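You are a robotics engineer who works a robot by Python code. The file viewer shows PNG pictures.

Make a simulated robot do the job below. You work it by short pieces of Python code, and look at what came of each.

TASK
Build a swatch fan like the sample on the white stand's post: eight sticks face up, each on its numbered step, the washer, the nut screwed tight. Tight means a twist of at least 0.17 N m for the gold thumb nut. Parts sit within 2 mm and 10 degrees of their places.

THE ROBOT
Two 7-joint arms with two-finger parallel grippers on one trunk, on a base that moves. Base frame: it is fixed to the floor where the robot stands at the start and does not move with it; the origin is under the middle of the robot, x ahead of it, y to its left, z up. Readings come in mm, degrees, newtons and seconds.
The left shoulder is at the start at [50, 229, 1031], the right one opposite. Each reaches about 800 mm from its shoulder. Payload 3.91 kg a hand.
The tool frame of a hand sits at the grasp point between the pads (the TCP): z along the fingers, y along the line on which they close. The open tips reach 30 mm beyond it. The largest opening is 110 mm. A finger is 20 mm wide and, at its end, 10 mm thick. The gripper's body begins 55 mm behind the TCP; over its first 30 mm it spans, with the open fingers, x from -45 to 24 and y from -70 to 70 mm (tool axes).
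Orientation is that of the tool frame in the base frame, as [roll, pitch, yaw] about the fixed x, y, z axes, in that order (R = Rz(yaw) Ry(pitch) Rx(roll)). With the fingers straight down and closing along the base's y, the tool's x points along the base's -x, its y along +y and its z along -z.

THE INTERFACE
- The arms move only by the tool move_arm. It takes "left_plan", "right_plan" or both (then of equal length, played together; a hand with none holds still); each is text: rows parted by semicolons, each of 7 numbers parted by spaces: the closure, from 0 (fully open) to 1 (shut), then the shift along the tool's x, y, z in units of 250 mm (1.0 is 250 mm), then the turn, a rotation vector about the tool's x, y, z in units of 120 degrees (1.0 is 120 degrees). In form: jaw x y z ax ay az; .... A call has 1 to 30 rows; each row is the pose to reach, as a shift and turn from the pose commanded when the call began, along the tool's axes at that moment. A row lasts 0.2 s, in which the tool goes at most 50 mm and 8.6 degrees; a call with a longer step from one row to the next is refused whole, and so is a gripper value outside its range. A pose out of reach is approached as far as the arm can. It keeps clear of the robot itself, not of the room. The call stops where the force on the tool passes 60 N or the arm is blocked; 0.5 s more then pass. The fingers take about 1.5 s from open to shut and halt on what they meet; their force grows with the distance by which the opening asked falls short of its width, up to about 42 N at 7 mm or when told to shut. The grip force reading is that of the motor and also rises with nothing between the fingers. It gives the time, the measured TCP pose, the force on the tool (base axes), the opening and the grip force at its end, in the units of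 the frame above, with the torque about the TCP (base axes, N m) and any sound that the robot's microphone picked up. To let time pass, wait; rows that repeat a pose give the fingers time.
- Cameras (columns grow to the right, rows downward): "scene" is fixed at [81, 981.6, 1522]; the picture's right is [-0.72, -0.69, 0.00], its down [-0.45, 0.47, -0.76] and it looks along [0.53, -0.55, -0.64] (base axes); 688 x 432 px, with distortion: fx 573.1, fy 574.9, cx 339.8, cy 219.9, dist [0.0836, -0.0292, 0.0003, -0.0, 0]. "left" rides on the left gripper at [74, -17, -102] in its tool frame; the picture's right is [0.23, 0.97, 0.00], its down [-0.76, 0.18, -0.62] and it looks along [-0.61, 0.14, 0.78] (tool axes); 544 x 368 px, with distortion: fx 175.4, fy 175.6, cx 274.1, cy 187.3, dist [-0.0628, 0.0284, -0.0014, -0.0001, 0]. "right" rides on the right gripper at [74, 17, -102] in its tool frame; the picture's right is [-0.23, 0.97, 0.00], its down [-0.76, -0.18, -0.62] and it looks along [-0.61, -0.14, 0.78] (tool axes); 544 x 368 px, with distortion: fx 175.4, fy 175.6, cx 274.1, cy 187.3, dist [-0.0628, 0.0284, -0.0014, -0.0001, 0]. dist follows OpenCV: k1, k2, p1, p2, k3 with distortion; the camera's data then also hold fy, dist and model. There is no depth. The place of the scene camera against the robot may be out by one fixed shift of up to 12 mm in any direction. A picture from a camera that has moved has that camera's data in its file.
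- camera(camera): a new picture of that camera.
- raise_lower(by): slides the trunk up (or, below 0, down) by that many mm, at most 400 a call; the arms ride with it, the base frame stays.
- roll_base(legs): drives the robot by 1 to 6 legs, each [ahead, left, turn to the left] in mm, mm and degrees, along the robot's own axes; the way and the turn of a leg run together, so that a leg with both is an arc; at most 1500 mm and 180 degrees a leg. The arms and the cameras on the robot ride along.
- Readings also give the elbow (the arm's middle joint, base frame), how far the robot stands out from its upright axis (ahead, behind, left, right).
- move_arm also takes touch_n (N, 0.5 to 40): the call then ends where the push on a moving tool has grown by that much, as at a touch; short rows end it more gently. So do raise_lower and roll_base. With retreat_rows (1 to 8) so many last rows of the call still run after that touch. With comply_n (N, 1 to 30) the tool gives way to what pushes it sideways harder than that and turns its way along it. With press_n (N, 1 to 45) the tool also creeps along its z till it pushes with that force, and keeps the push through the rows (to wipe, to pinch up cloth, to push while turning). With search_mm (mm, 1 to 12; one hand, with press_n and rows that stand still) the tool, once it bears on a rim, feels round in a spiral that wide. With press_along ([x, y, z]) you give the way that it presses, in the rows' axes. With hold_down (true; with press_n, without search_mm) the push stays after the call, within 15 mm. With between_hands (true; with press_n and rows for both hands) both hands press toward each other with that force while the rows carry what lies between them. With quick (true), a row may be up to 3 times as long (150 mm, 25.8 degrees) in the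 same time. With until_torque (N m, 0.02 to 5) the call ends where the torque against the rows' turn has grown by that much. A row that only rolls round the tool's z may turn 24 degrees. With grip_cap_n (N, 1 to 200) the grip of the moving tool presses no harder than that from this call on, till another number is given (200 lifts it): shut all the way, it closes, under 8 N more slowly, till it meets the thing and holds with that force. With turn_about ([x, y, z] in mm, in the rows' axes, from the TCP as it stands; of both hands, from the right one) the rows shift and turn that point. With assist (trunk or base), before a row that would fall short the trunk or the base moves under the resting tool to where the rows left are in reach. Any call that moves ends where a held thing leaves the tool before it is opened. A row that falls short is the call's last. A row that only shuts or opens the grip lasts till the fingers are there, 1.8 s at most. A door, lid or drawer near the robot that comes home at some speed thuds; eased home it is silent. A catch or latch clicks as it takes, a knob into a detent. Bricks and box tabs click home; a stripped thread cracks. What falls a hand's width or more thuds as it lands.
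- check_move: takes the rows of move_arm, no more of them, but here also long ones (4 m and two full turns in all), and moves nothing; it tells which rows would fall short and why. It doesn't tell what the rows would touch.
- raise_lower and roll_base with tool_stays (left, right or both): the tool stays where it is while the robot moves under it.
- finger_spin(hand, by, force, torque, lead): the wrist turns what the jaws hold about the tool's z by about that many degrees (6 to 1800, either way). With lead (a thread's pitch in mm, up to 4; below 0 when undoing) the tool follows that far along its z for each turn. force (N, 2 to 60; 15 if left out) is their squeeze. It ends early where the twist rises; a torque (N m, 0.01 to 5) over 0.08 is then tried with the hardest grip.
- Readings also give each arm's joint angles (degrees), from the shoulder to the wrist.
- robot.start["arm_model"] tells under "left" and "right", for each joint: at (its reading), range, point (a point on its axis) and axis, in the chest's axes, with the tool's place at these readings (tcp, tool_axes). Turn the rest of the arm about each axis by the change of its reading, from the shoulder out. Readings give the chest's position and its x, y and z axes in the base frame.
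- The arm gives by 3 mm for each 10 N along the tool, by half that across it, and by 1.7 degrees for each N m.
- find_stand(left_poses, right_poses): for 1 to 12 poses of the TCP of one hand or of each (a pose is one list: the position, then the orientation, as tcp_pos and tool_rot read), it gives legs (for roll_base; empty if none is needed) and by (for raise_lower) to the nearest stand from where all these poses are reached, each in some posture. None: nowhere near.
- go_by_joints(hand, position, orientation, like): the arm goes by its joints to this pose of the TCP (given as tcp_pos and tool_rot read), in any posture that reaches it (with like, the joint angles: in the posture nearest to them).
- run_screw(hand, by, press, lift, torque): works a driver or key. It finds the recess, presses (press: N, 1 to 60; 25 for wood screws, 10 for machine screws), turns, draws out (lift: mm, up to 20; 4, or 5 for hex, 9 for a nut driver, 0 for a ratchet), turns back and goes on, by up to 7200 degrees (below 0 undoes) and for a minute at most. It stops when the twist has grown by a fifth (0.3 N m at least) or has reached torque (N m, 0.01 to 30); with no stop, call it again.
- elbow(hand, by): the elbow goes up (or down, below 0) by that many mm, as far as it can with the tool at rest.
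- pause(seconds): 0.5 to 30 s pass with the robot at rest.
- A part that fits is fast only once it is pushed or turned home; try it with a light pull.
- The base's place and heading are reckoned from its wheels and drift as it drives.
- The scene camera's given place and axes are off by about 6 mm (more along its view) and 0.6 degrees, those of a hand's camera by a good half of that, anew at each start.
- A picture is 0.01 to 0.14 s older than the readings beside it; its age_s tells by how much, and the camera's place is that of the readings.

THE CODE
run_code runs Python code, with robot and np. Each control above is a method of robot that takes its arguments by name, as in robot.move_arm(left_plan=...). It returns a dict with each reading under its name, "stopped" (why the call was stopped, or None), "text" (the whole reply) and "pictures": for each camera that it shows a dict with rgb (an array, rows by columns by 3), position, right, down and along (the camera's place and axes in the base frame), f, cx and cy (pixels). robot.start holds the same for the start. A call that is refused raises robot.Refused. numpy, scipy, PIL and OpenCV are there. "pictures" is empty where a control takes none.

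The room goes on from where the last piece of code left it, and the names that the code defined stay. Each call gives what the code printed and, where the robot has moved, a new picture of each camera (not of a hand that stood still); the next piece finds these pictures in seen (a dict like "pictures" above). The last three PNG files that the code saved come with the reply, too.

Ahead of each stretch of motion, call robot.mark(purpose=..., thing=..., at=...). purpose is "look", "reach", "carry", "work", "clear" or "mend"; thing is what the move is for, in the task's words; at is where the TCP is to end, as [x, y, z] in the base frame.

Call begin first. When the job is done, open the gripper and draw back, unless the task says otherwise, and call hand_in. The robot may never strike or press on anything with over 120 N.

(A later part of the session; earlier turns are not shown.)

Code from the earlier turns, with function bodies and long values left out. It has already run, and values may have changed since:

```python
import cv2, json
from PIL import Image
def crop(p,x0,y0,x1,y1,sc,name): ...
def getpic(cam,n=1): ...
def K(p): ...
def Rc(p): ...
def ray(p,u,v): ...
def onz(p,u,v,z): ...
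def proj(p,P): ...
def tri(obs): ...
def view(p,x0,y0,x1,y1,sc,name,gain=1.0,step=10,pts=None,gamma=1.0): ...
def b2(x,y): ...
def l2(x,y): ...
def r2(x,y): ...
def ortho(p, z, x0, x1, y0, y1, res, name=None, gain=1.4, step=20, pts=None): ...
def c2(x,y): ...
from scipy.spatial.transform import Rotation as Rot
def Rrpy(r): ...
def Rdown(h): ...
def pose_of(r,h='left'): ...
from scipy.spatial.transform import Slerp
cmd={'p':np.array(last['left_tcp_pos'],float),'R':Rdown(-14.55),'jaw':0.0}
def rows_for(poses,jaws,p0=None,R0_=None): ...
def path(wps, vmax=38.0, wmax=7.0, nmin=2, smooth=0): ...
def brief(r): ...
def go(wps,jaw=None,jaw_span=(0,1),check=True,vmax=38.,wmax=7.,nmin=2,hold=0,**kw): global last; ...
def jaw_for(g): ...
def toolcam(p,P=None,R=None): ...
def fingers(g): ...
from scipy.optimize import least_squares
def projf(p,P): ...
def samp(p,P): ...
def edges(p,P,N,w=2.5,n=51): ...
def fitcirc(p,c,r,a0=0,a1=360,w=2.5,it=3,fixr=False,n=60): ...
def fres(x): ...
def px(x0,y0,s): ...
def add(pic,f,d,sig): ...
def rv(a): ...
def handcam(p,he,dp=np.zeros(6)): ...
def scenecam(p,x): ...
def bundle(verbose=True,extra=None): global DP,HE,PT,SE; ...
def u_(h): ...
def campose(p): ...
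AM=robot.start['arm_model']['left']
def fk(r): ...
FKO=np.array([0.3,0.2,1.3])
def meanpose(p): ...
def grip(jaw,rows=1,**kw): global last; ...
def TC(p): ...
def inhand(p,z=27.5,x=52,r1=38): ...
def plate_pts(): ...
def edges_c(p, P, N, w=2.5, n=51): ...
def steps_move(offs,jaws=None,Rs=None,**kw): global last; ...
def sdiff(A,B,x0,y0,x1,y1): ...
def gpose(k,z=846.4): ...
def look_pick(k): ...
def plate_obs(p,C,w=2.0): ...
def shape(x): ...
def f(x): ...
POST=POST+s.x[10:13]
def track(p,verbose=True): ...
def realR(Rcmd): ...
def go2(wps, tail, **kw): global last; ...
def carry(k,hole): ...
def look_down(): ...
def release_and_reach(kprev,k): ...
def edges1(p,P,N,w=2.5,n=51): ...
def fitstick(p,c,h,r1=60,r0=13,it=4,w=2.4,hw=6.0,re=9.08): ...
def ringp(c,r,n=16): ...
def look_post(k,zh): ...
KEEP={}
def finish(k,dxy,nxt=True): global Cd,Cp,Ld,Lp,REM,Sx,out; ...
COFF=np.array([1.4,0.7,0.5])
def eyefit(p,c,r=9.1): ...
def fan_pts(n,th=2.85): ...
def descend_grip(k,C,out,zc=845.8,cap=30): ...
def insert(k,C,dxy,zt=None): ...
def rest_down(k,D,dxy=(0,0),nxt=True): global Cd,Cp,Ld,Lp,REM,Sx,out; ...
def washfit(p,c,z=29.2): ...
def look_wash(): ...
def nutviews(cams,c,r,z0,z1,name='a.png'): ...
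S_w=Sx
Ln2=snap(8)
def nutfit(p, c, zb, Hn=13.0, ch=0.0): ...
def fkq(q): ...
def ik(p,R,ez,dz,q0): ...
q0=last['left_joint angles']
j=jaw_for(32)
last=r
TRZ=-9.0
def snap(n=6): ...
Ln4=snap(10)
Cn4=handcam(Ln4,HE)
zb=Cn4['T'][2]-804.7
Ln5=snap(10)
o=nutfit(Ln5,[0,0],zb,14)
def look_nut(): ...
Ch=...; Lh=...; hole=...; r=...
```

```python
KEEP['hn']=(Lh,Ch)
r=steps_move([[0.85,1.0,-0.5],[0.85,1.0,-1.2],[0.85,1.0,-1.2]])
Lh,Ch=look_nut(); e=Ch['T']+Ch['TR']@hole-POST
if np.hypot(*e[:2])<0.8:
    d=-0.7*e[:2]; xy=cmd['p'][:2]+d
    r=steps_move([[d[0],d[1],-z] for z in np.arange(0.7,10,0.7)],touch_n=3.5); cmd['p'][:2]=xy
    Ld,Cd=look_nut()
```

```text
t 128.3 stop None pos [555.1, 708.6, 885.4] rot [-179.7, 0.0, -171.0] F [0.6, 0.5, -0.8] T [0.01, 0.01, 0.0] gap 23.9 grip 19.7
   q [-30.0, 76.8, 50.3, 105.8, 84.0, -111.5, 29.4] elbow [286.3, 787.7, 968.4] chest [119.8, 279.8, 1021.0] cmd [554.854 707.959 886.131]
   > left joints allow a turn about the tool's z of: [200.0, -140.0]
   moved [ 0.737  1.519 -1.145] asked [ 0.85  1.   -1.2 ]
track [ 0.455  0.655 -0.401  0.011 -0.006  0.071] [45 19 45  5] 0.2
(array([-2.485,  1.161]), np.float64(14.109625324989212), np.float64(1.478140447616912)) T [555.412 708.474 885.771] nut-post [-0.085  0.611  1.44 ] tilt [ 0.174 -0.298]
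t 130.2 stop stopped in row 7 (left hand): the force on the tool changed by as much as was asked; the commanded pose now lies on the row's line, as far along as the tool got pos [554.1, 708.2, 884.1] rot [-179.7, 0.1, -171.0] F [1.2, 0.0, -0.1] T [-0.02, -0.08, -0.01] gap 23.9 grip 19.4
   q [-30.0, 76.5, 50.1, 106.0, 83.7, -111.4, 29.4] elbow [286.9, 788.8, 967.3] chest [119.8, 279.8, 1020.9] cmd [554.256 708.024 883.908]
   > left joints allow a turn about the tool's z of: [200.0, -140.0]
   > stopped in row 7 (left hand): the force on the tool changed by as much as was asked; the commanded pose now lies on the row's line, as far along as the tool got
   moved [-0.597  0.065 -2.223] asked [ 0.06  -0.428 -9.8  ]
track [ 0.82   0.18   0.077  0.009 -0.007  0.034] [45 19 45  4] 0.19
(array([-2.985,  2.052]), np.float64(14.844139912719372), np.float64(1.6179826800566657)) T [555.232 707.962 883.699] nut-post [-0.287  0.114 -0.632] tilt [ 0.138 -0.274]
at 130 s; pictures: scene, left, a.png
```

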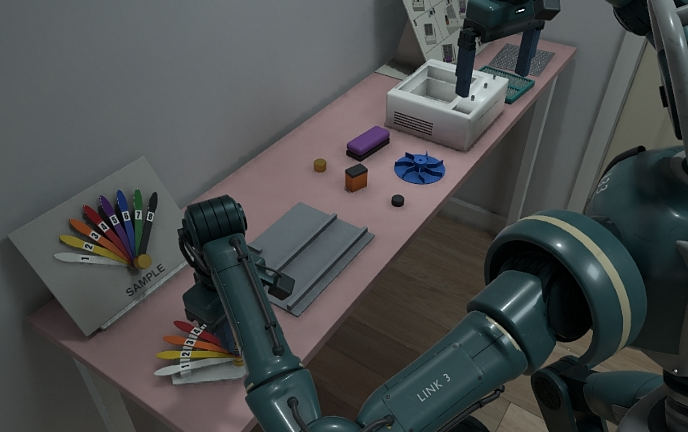

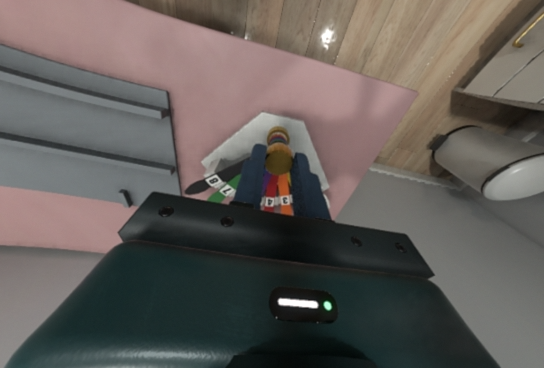

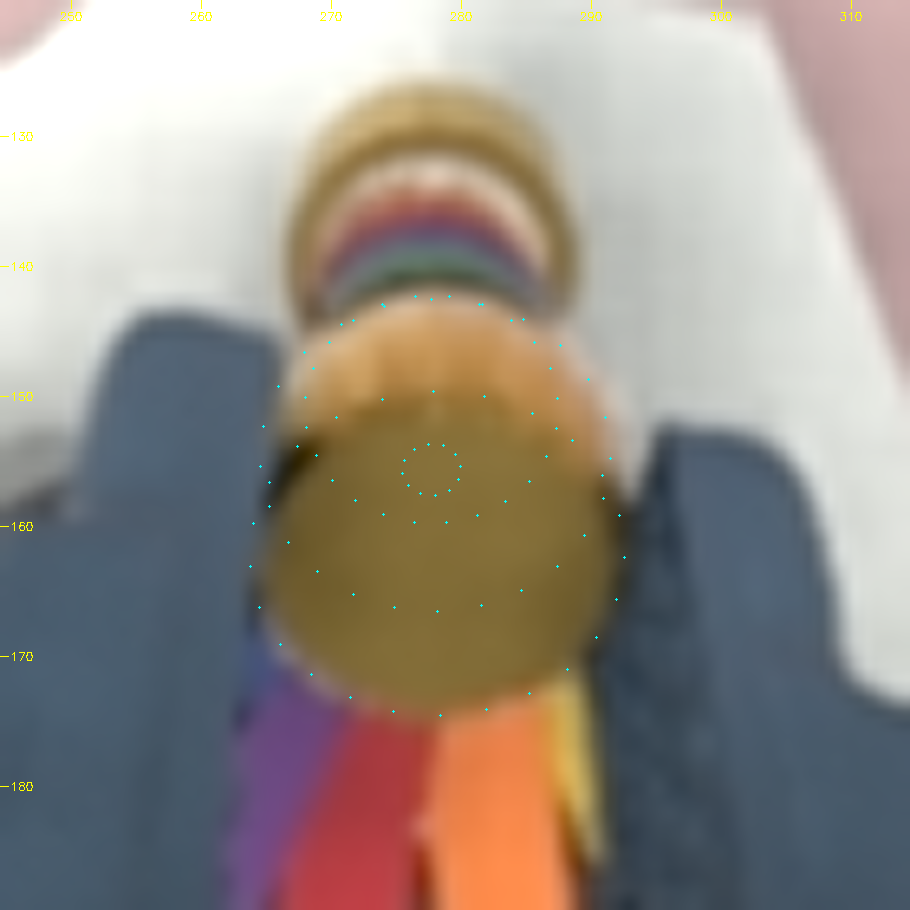

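```python
robot.mark(purpose='work',thing='gold thumb nut',at=[555.4,707.8,876])
def roll(angs,dz=None,**kw):
    global last
    dz=[0]*len(angs) if dz is None else dz
    plan='; '.join('%.3f 0 0 %.5f 0 0 %.5f'%(cmd['jaw'],z/250,a/120) for a,z in zip(angs,dz))
    c=robot.check_move(left_plan=plan); print(c['text'][:300]); assert 'every row' in c['text']
    b=fk(last)[0]; r=robot.move_arm(left_plan=plan,**kw); last=r
    cmd['p'][2]+=(fk(r)[0]-b)[2]; cmd['R']=Rdown(r['left_tool_rot'][2]-180) if r['stopped'] else cmd['R']@rv([0,0,angs[-1]])
    brief(r); print('   moved',fk(r)[0]-b); return r
r=roll([0,0,8,20,35,50,65,80,95,110,125,140,155,170,180,185],press_n=4,until_torque=0.14)
Lt=snap(10); Ct=handcam(Lt,HE); print(Ct['T'])
view(Lt,235,110,325,200,10,'a.png',1.5,10,np.r_[projf(Ct,ringp(POST,2,12)),projf(TC(Lt),ringp(hole,12,24)),projf(TC(Lt),ringp(hole-[0,0,13],12,24))],0.8)
```

```text
every row is in reach
t 133.8 stop None pos [555.0, 707.9, 881.0] rot [179.7, -0.5, 4.2] F [2.3, -2.3, 4.0] T [-0.06, -0.04, 0.07] gap 23.9 grip 20.3
   q [-27.7, 75.6, 48.1, 106.1, 82.6, -111.5, -155.7] elbow [287.3, 785.2, 960.4] chest [119.7, 279.4, 1021.0] cmd [554.913 707.531 880.357]
   > left joints allow a turn about the tool's z of: [10.0, -320.0]
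   moved [ 0.936  0.31  -3.551]
[555.165 708.143 880.356]
at 134 s; pictures: scene, left, a.png
```

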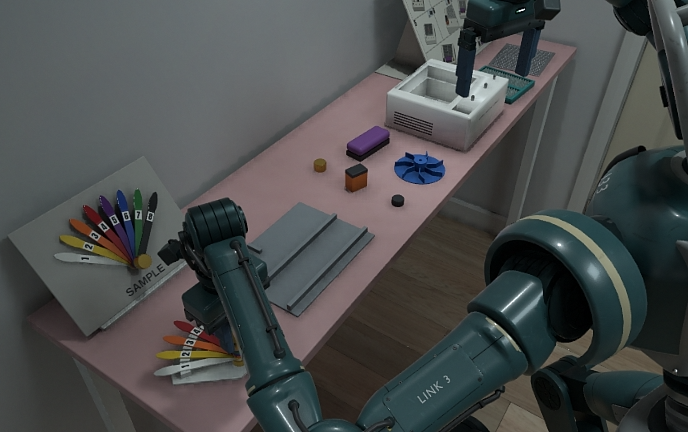

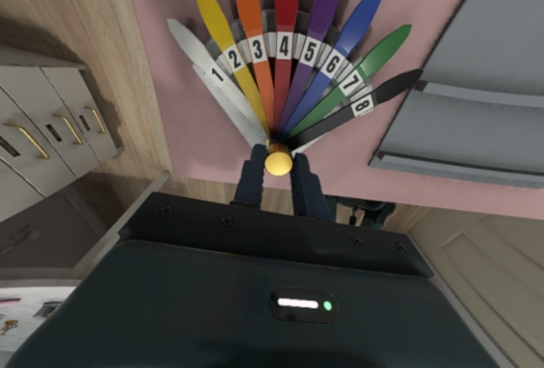

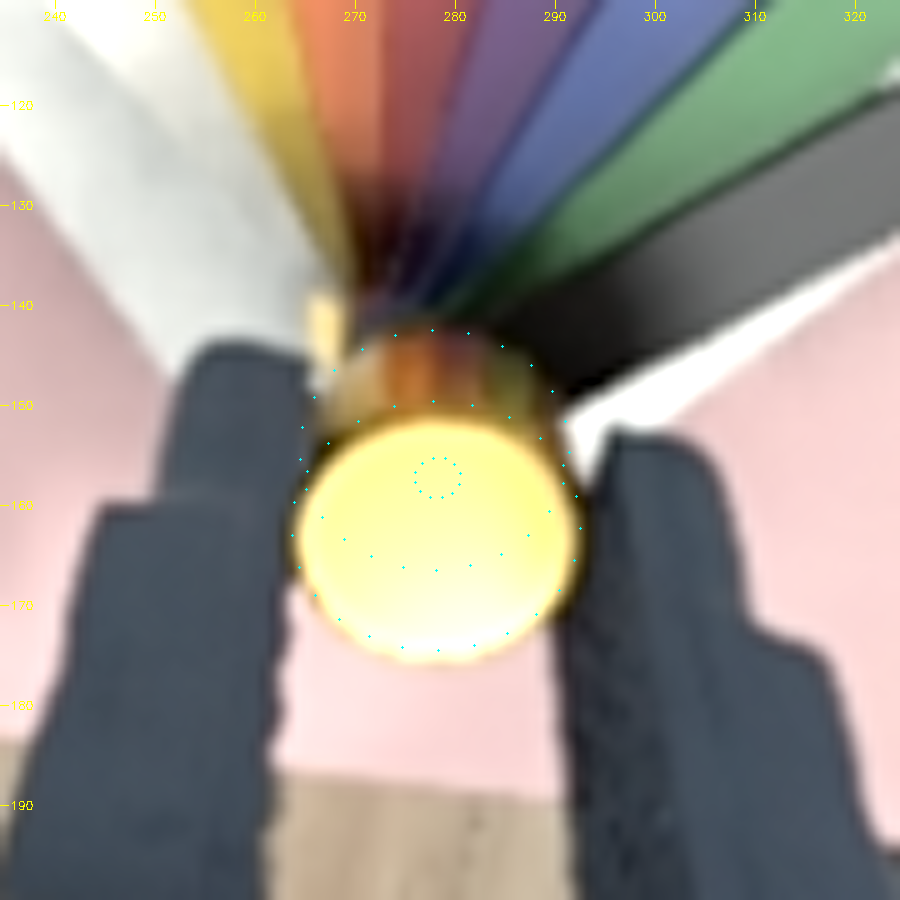

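```python
def topfit(p,z):
    # top face of the nut, tool frame
    return fitcirc(TC(p),[0,0,z],11,w=2.0)
print(topfit(Lt,zb-14))
r=robot.finger_spin(hand='left',by=720,force=15,lead=1.0); last=r; brief(r)
Lt2=snap(10); Ct2=handcam(Lt2,HE); print(Ct2['T'],topfit(Lt2,zb-14))
view(Lt2,235,110,325,200,10,'a.png',1.3,10,np.r_[projf(Ct2,ringp(POST,2,12)),projf(TC(Lt),ringp(hole,12,24)),projf(TC(Lt),ringp(hole-[0,0,13],12,24))],0.8)
```

```text
(array([-0.455,  0.245, 21.454]), np.float64(11.313757598730614), np.float64(0.2528795143931632))
t 169.2 stop None pos [556.6, 708.9, 879.2] rot [-179.7, 0.4, -176.8] F [-0.1, 0.2, 0.3] T [0.03, 0.02, 0.04] gap 37.9 grip 0.0
   q [-17.9, 72.9, 41.2, 105.9, 79.4, -115.1, 22.6] elbow [291.3, 781.5, 943.2] chest [121.6, 278.4, 1023.0] cmd [554.913 707.531 880.357]
   > left_mean force: [-0.11, -0.54, -0.21]
   > right_mean force: [0.1, 0.63, -0.33]
   > fingers rolled: 720.0
   > strokes: 6
[555.996 708.506 878.812] (array([ 1.565, -1.218, 21.454]), np.float64(12.178597943613472), np.float64(0.6221747743912348))
at 169 s; pictures: scene, left, a.png
```

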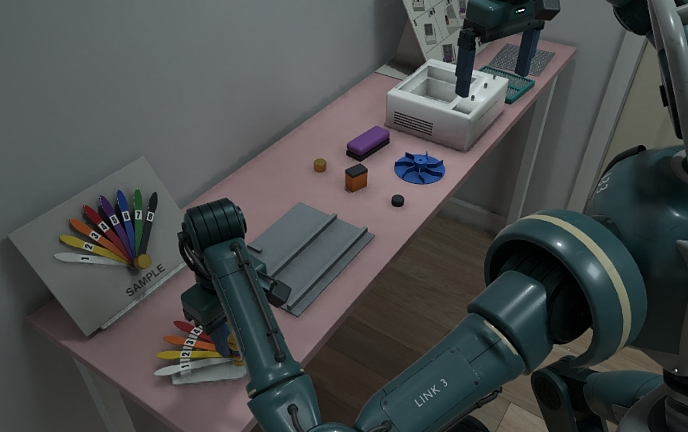

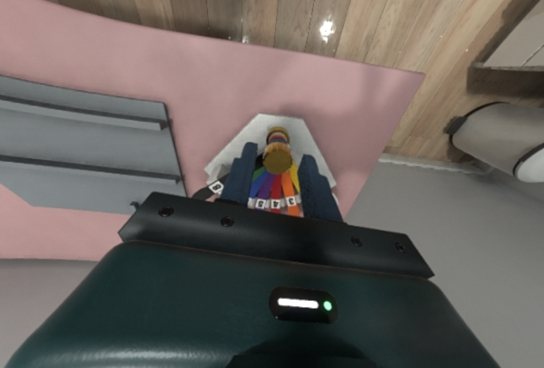

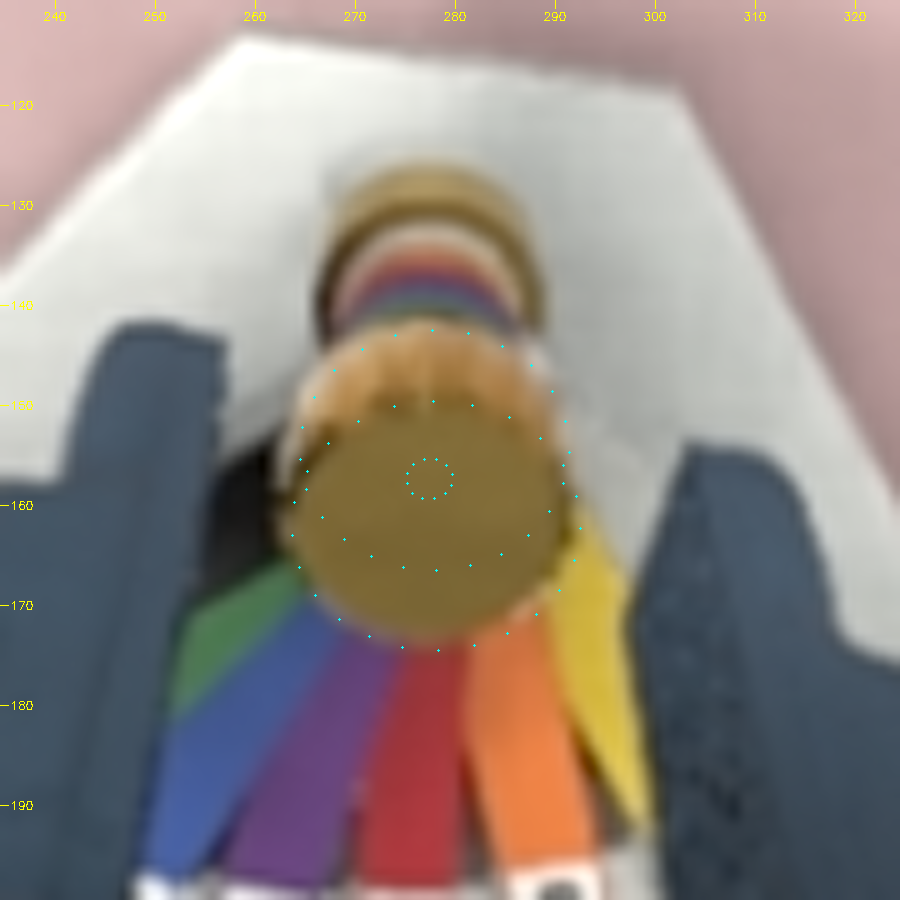

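```python
def nutshift(p,ref):
    # shift of the nut's picture against a reference, on the tool plane at mid height
    z=zb-9; A=ortho(TC(ref),z,-17.,19.,-9.,10.,0.15); B=ortho(TC(p),z,-17.,19.,-9.,10.,0.15)
    a=A.mean(2).astype(np.float32);b=B.mean(2).astype(np.float32)
    m=np.zeros(a.shape,np.uint8); m[35:110]=1
    W=np.eye(2,3,dtype=np.float32); cc,W=cv2.findTransformECC(a,b,W,cv2.MOTION_TRANSLATION,(3,100,1e-6),m,1); return cc,-W[::-1,2]*0.15
def nutz(p):
    C=track(p); cc,sh=nutshift(p,Ld); X=C['T']+C['TR']@np.r_[hole[:2]+sh,zb-13]; o=C['position']; d=X-o
    t=((POST[:2]-o[:2])@d[:2])/(d[:2]@d[:2]); Y=o+t*d; print('T',C['T'],'axis-post',(C['T']+C['TR']@[0,0,28]-POST)[:2],cc,sh,'nut bottom z',Y[2]-13,'off',Y[:2]-POST[:2]); return C
nutz(Ld); Ct2=nutz(Lt2)
Sx=getpic('scene',10); view(Sx,145,275,275,390,9,'c.png',1.9,10)
```

```text
track [ 0.82   0.18   0.077  0.009 -0.007  0.034] [45 19 45  4] 0.19
T [555.232 707.962 883.699] axis-post [-0.245  0.109] 0.9999999625899431 [0. 0.] nut bottom z 847.8801926524332 off [-0.115  0.265]
track [ 0.481  0.171 -0.346  0.008 -0.     0.016] [45 19 45  3] 0.17
T [556.477 708.677 878.465] axis-post [1.119 0.824] 0.9503226687355534 [ 0.649 -0.974] nut bottom z 843.6425468802404 off [ 0.068 -0.223]
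at 169 s; pictures: c.png
```

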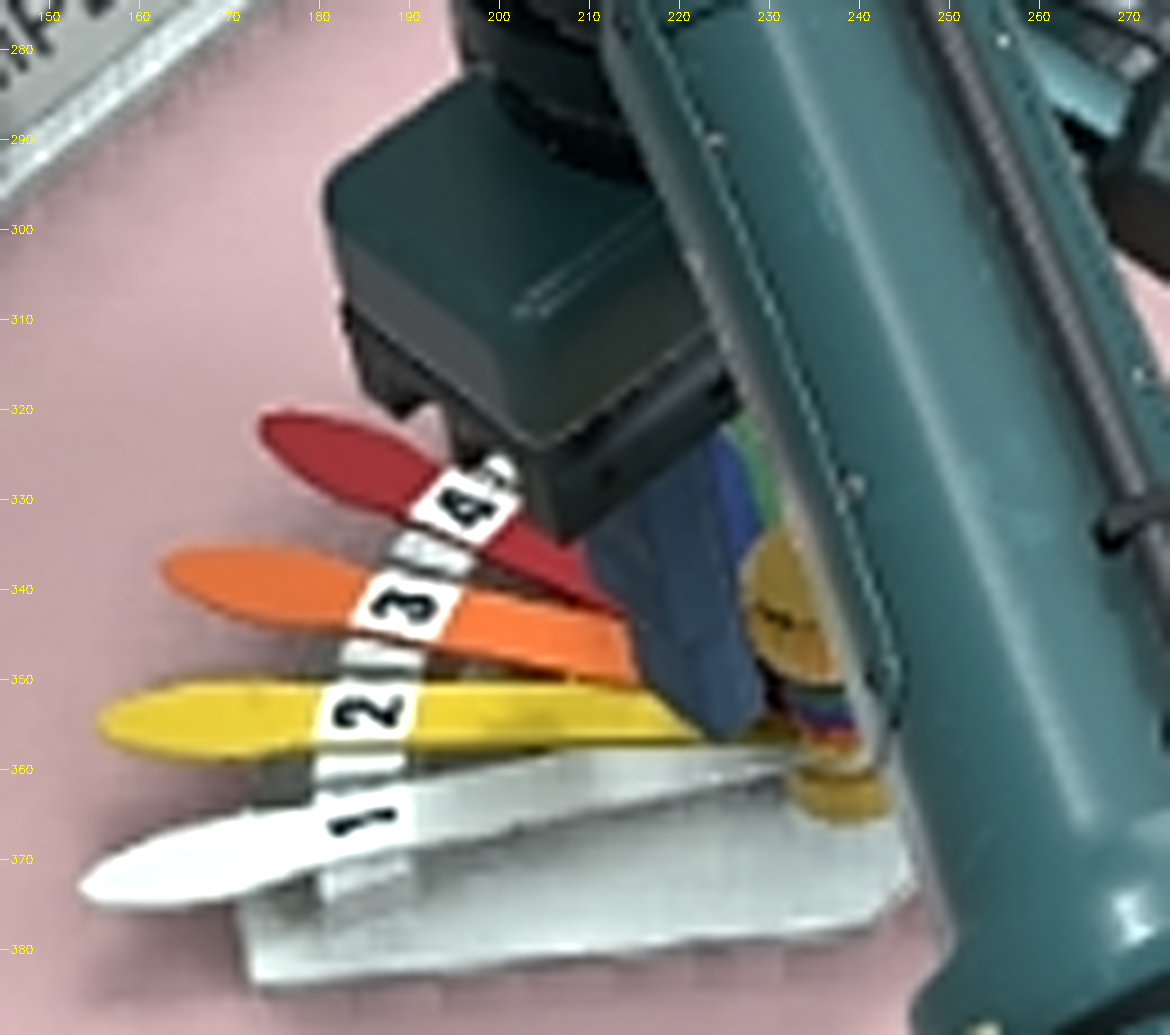

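```python
cmd['p'],_=pose_of(last); cmd['R']=Rdown(last['left_tool_rot'][2]+180); cmd['jaw']=jaw_for(37.9)
r=steps_move([[-0.8,-0.6,0]],jaws=[jaw_for(32)])
r=robot.finger_spin(hand='left',by=1620,force=15,lead=1.0,torque=0.25); last=r; brief(r)
Lt3=snap(10); Ct3=handcam(Lt3,HE); print(Ct3['T'])
view(Lt3,235,110,325,200,10,'a.png',1.3,10,np.r_[projf(Ct3,ringp(POST,2,12)),projf(TC(Lt),ringp(hole,12,24)),projf(TC(Lt),ringp(hole-[0,0,13],12,24))],0.8)
Sx=getpic('scene',10); view(Sx,145,275,275,390,9,'c.png',1.9,10)
```

```text
t 170.0 stop None pos [555.1, 708.7, 880.5] rot [-179.8, 0.3, -176.9] F [0.3, 0.1, -0.3] T [-0.01, 0.0, -0.03] gap 33.0 grip 0.1
   q [-20.0, 73.6, 42.8, 106.2, 80.4, -114.4, 23.0] elbow [291.7, 782.9, 946.9] chest [118.6, 278.9, 1022.0] cmd [555.8 708.3 879.2]
   > left joints allow a turn about the tool's z of: [190.0, -140.0]
   moved [-0.729 -1.222  1.892] asked [-0.8 -0.6  0. ]
t 201.4 stop the twist at the wrist rose to the torque asked for pos [554.9, 707.6, 877.4] rot [179.3, 0.4, 116.8] F [0.7, -0.3, -0.6] T [-0.02, -0.01, 0.04] gap 37.8 grip 0.1
   q [-16.0, 71.7, 40.4, 106.6, 78.1, -116.2, -43.9] elbow [292.7, 778.5, 933.0] chest [118.6, 278.9, 1022.0] cmd [555.8 708.3 879.2]
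   > left_mean force: [0.49, 0.16, 0.08]
   > right_mean force: [-0.2, -0.03, 0.16]
   > fingers rolled: 601.0
   > strokes: 6
   > stopped: the twist at the wrist rose to the torque asked for
[555.011 707.877 877.802]
at 201 s; pictures: scene, left, a.png, c.png
```

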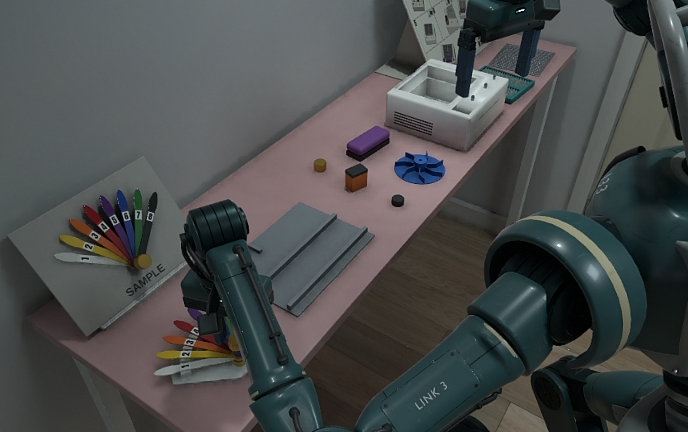

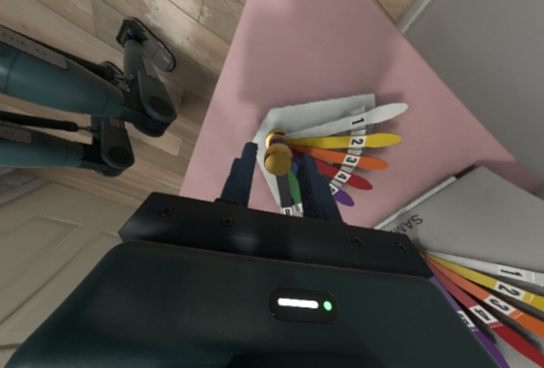

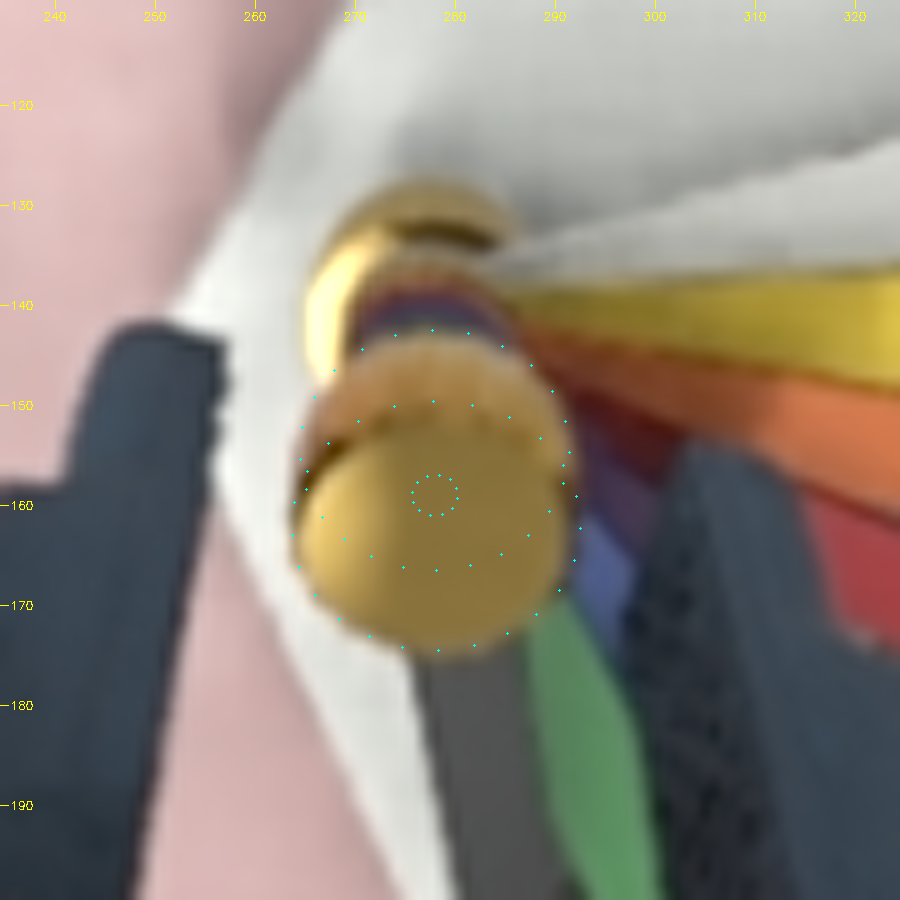

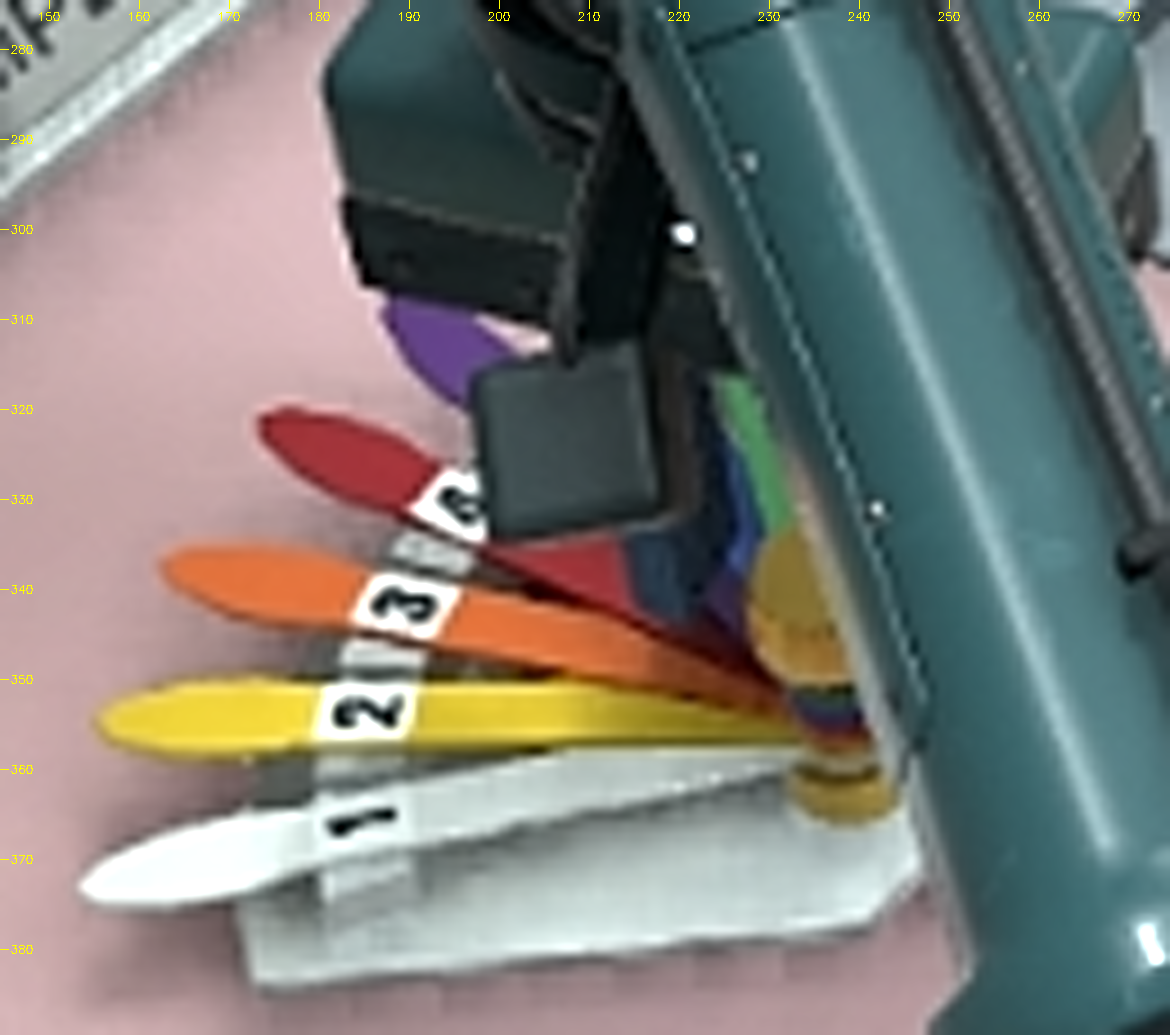

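```python
Ct3=track(Lt3); print(Ct3['T'],np.degrees(Ct3['TR'][:2,2]),(Ct3['T']+Ct3['TR']@[0,0,28]-POST)[:2])
def axisz(C,X):
    o=C['position']; d=X-o; t=((POST[:2]-o[:2])@d[:2])/(d[:2]@d[:2]); return o+t*d
SC=scenecam(S_w,SE); w=fitcirc(SC,np.r_[POST[:2],840.5],9,w=3); print('washer (scene)',w,axisz(SC,w[0]))
def sideview(C,name,z0=800,z1=870):
    d=POST[:2]-C['position'][:2]; d=np.r_[d/np.linalg.norm(d),0]; n=np.array([d[1],-d[0],0])
    zs=np.arange(z1,z0,-0.1); s=np.arange(-8.5,8.5,0.1); S_,Z=np.meshgrid(s,zs)
    P=np.r_[POST[:2],0]+S_[...,None]*n-np.sqrt(81-S_**2)[...,None]*d; P[...,2]=Z
    im=np.clip(255*(np.clip(samp(C,P)*1.5,0,255)/255)**0.75,0,255).astype(np.uint8).copy()
    for z in range(z0+5,z1,5): y=int((z1-z)*10); cv2.line(im,(0,y),(10,y),(255,255,0),1); cv2.putText(im,str(z),(12,y+4),0,0.38,(255,255,0),1)
    return im
ims=[sideview(C,'') for C in (SC,scenecam(Sx,SE),KEEP['dw'][1],KEEP['hn'][1],Ct2,Ct3,KEEP['p8'][1])]
Image.fromarray(np.hstack(ims)).save('a.png')
```

```text
track [ 0.136  0.575 -0.118  0.01   0.005  0.086] [45 18 36  7] 0.21
[555.147 708.452 877.684] [ 0.735 -0.002] [-0.039  0.731]
washer (scene) (array([555.327, 708.168, 840.5  ]), np.float64(9.498417570024253), np.float64(0.3713480330210673)) [555.684 707.96  839.984]
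at 201 s; pictures: a.png
```

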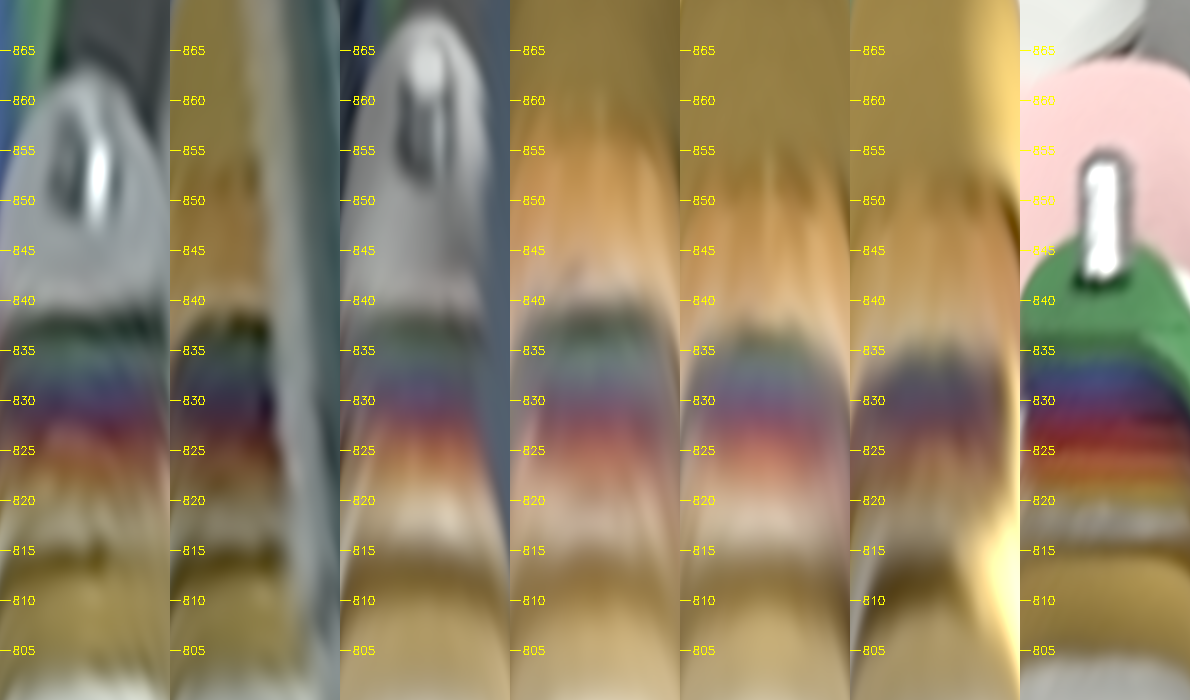

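```python
robot.mark(purpose='work',thing='gold thumb nut',at=[555.2,708.2,877.7])
cmd['p'],_=pose_of(last); cmd['R']=Rdown(last['left_tool_rot'][2]-180)
r=grip(1.0,grip_cap_n=35)
r=roll([0.25*i for i in range(1,10)]+[2.25,2.25],until_torque=0.32)
r=robot.pause(seconds=0.5); last=r; brief(r)
```

```text
t 202.4 stop None pos [555.0, 707.6, 877.4] rot [179.3, 0.4, 116.8] F [0.0, 0.0, 0.2] T [-0.03, 0.0, 0.03] gap 23.6 grip 31.5
   q [-16.0, 71.7, 40.5, 106.6, 78.1, -116.2, -43.9] elbow [292.7, 778.5, 933.0] chest [118.6, 278.9, 1022.0] cmd [554.9 707.6 877.4]
   > left_mean force: [-0.03, -0.1, 0.11]
   > right_mean force: [0.13, -0.21, 0.22]
   > left joints allow a turn about the tool's z of: [130.0, -210.0]
every row is in reach
t 206.7 stop None pos [554.9, 707.8, 877.4] rot [179.4, 0.7, 115.0] F [2.4, -2.9, -0.1] T [-0.11, 0.05, 0.12] gap 23.6 grip 30.9
   q [-30.9, 75.7, 50.6, 106.5, 83.1, -110.3, -45.0] elbow [281.3, 784.8, 964.3] chest [118.9, 279.0, 1019.8] cmd [554.9   707.6   878.365]
   > left_mean force: [2.28, -2.44, 0.42]
   > right_mean force: [-0.1, 0.22, 0.04]
   > left joints allow a turn about the tool's z of: [120.0, -210.0]
   moved [-0.123  0.059  0.965]
t 207.2 stop None pos [554.9, 707.9, 877.4] rot [179.4, 0.6, 114.8] F [2.4, -1.3, 0.0] T [-0.1, 0.01, 0.11] gap 23.6 grip 31.5
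   q [-30.9, 75.7, 50.6, 106.4, 83.1, -110.3, -45.0] elbow [281.3, 784.8, 964.3] chest [118.9, 279.0, 1019.8] cmd [554.9   707.6   878.365]
   > left_mean force: [2.34, -1.94, 0.36]
   > right_mean force: [0.06, 0.03, -0.11]
at 207 s; pictures: scene, left
```

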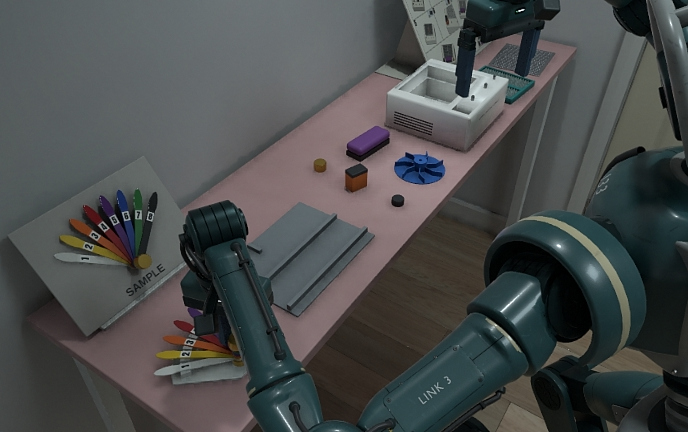

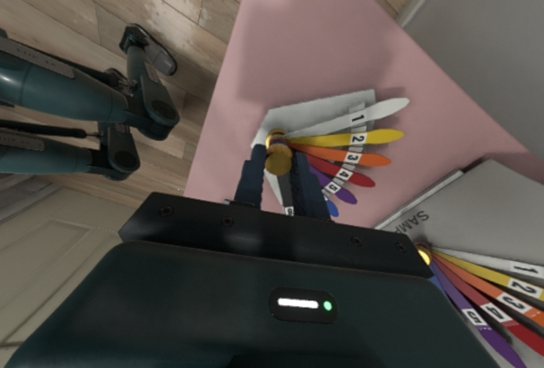

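```python
Lt4=snap(8)
r=roll([1.0*i for i in range(1,15)],until_torque=0.16)
r=robot.pause(seconds=0.5); last=r; brief(r)
Lt5=snap(8)
A=ortho(TC(Lt4),28.,-25.,25.,-22.,22.,0.08); B=ortho(TC(Lt5),28.,-25.,25.,-22.,22.,0.08)
Image.fromarray(np.clip(255*(np.clip(np.hstack([A,B])*1.6,0,255)/255)**0.9,0,255).astype(np.uint8)).save('b.png')
Sx=getpic('scene',10); view(Sx,145,275,275,390,9,'c.png',1.9,10)
```

```text
every row is in reach
t 208.2 stop stopped in row 3 (left hand): the torque grew by the amount asked; the commanded pose is now the measured one pos [555.0, 707.8, 877.4] rot [179.5, 0.4, 113.7] F [-0.4, 1.0, 0.5] T [-0.03, 0.05, -0.08] gap 23.6 grip 31.5
   q [-30.9, 76.0, 50.3, 106.3, 83.1, -110.3, -46.0] elbow [279.9, 787.3, 961.7] chest [118.7, 279.1, 1019.8] cmd [554.9   707.6   878.089]
   > left joints allow a turn about the tool's z of: [120.0, -210.0]
   > stopped in row 3 (left hand): the torque grew by the amount asked; the commanded pose is now the measured one
   moved [ 0.364 -0.139 -0.276]
t 208.7 stop None pos [555.0, 707.8, 877.4] rot [179.4, 0.4, 113.7] F [-0.2, 0.3, 0.3] T [0.09, 0.0, -0.05] gap 23.6 grip 31.5
   q [-30.9, 76.0, 50.3, 106.4, 83.1, -110.3, -46.0] elbow [279.9, 787.3, 961.7] chest [118.6, 279.1, 1019.8] cmd [554.9   707.6   878.089]
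   > left_mean force: [-0.67, 0.54, 0.21]
   > right_mean force: [0.06, -0.02, 0.58]
at 209 s; pictures: scene, b.png, c.png
```

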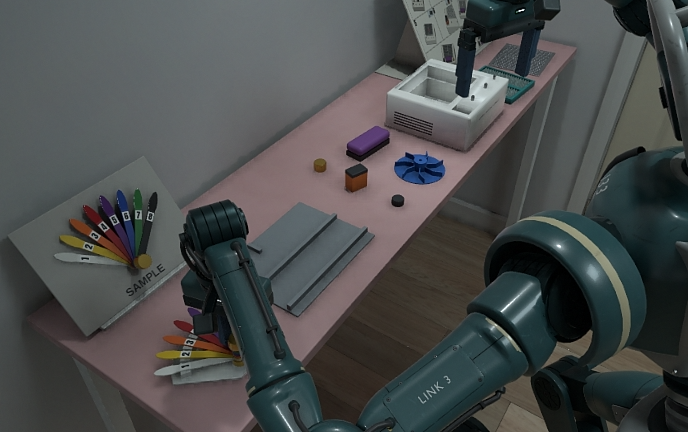

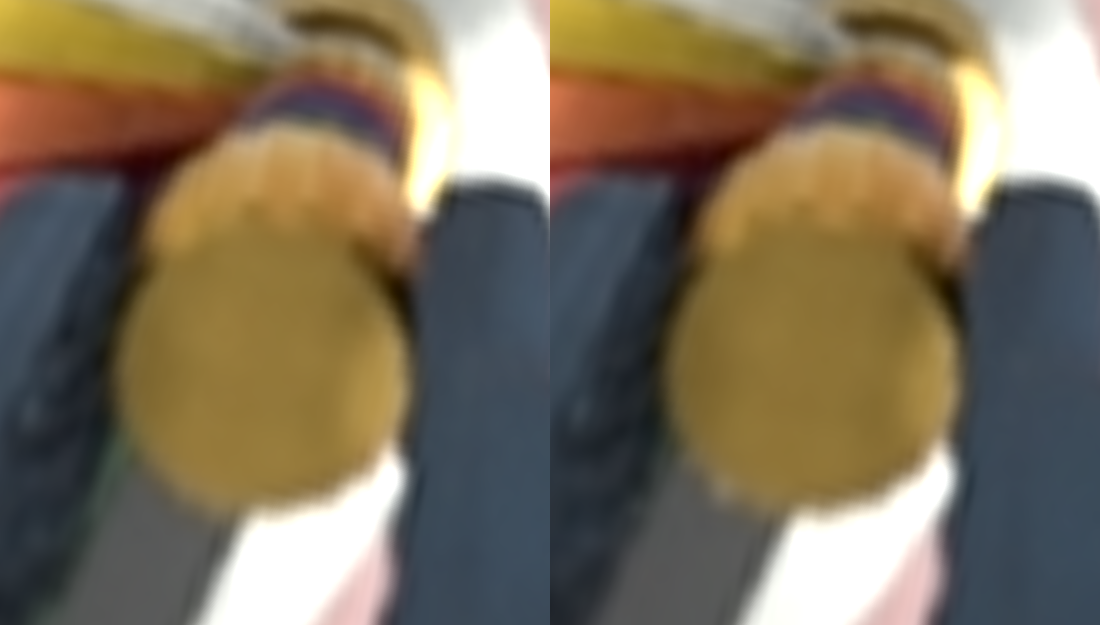

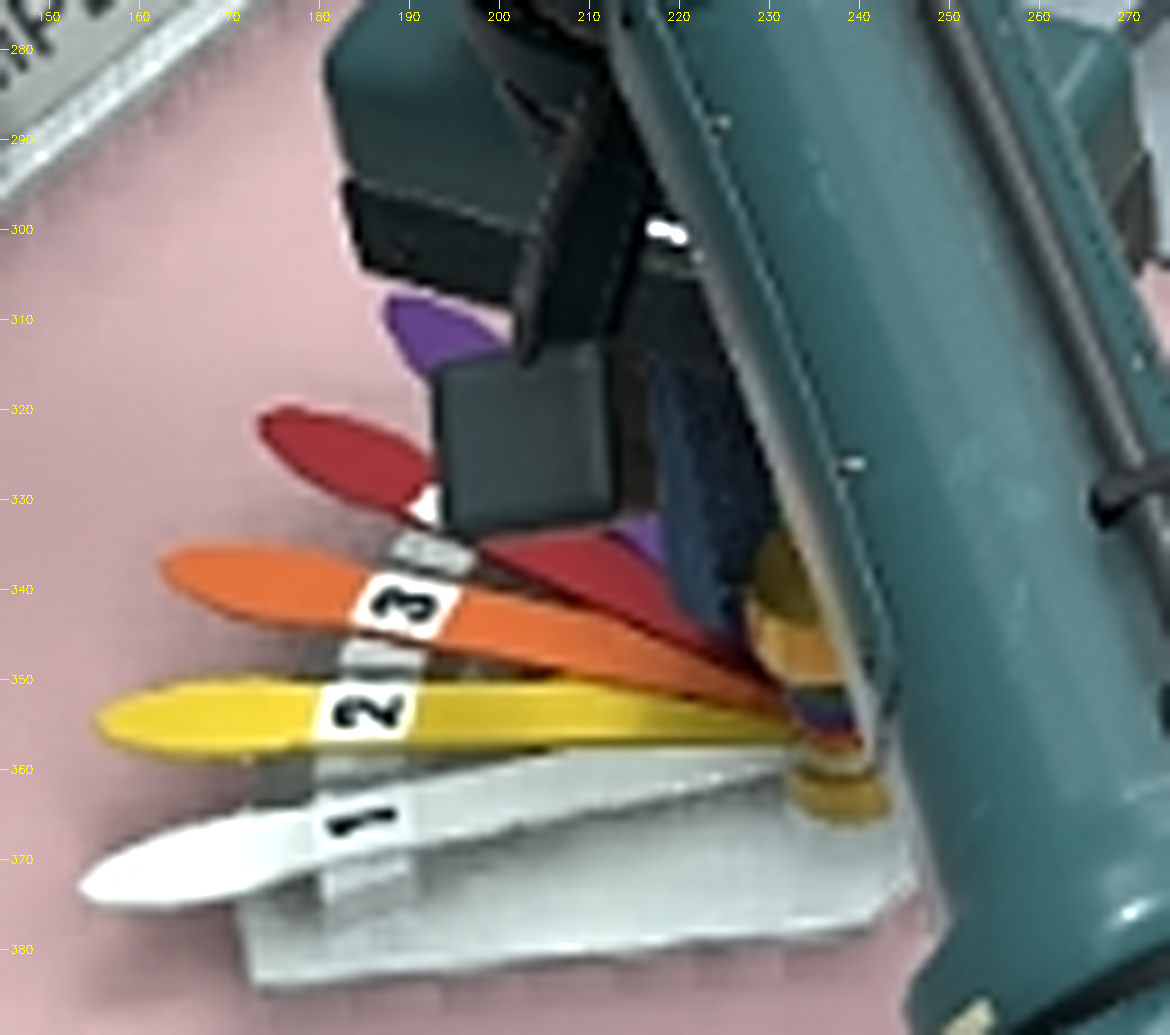

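```python
robot.mark(purpose='clear',thing='gold thumb nut',at=[535,560,975])
grip(jaw_for(42),grip_cap_n=200)
p0=cmd['p'].copy(); R0_=cmd['R']
r=go2([(p0+[0,0,30],R0_),(p0+[-4,-20,60],Rdown(-60)),(np.array([535,560,975.]),Rdown(-15))],[[0,0,0]],jaw=0.0,jaw_span=(0.2,0.9),vmax=30)
Lf=snap(10); Cf=track(Lf); Sf=getpic('scene',12)
view(Sf,145,275,275,390,9,'c.png',1.7,10,projf(scenecam(Sf,SE),fan_pts(8,2.8)-[0,0,0.4]))
uv=projf(Cf,fan_pts(8,2.8)); u0,v0=(uv.min(0)-22).astype(int); u1,v1=(uv.max(0)+15).astype(int)
view(Lf,max(u0,0),max(v0,0),min(u1,544),v1,8,'a.png',1.2,10,uv)
```

```text
t 209.2 stop None pos [555.0, 707.7, 877.4] rot [179.4, 0.4, 113.7] F [0.2, -0.1, 0.1] T [-0.01, -0.01, 0.0] gap 42.6 grip 0.0
   q [-30.9, 76.0, 50.3, 106.4, 83.0, -110.3, -46.0] elbow [279.9, 787.3, 961.7] chest [118.7, 279.1, 1019.8] cmd [554.9   707.6   878.089]
   > left_mean force: [-0.06, 0.33, 0.01]
   > right_mean force: [0.12, 0.19, 0.02]
   > left joints allow a turn about the tool's z of: [120.0, -210.0]
every row is in reach
t 211.7 stop None pos [535.1, 561.7, 975.9] rot [-179.9, 0.4, 165.2] F [0.7, 0.8, 0.4] T [0.03, 0.01, -0.03] gap 109.9 grip 0.1
   q [-33.4, 98.4, 58.4, 117.9, 108.3, -107.7, 36.7] elbow [342.5, 774.2, 1066.9] chest [118.7, 279.1, 1020.3] cmd [535. 560. 975.]
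   > left joints allow a turn about the tool's z of: [210.0, -130.0]
track [ 0.088  0.442 -0.624 -0.022 -0.001  0.074] [45 19 45  6] 0.22
at 212 s; pictures: scene, left, c.png, a.png
```

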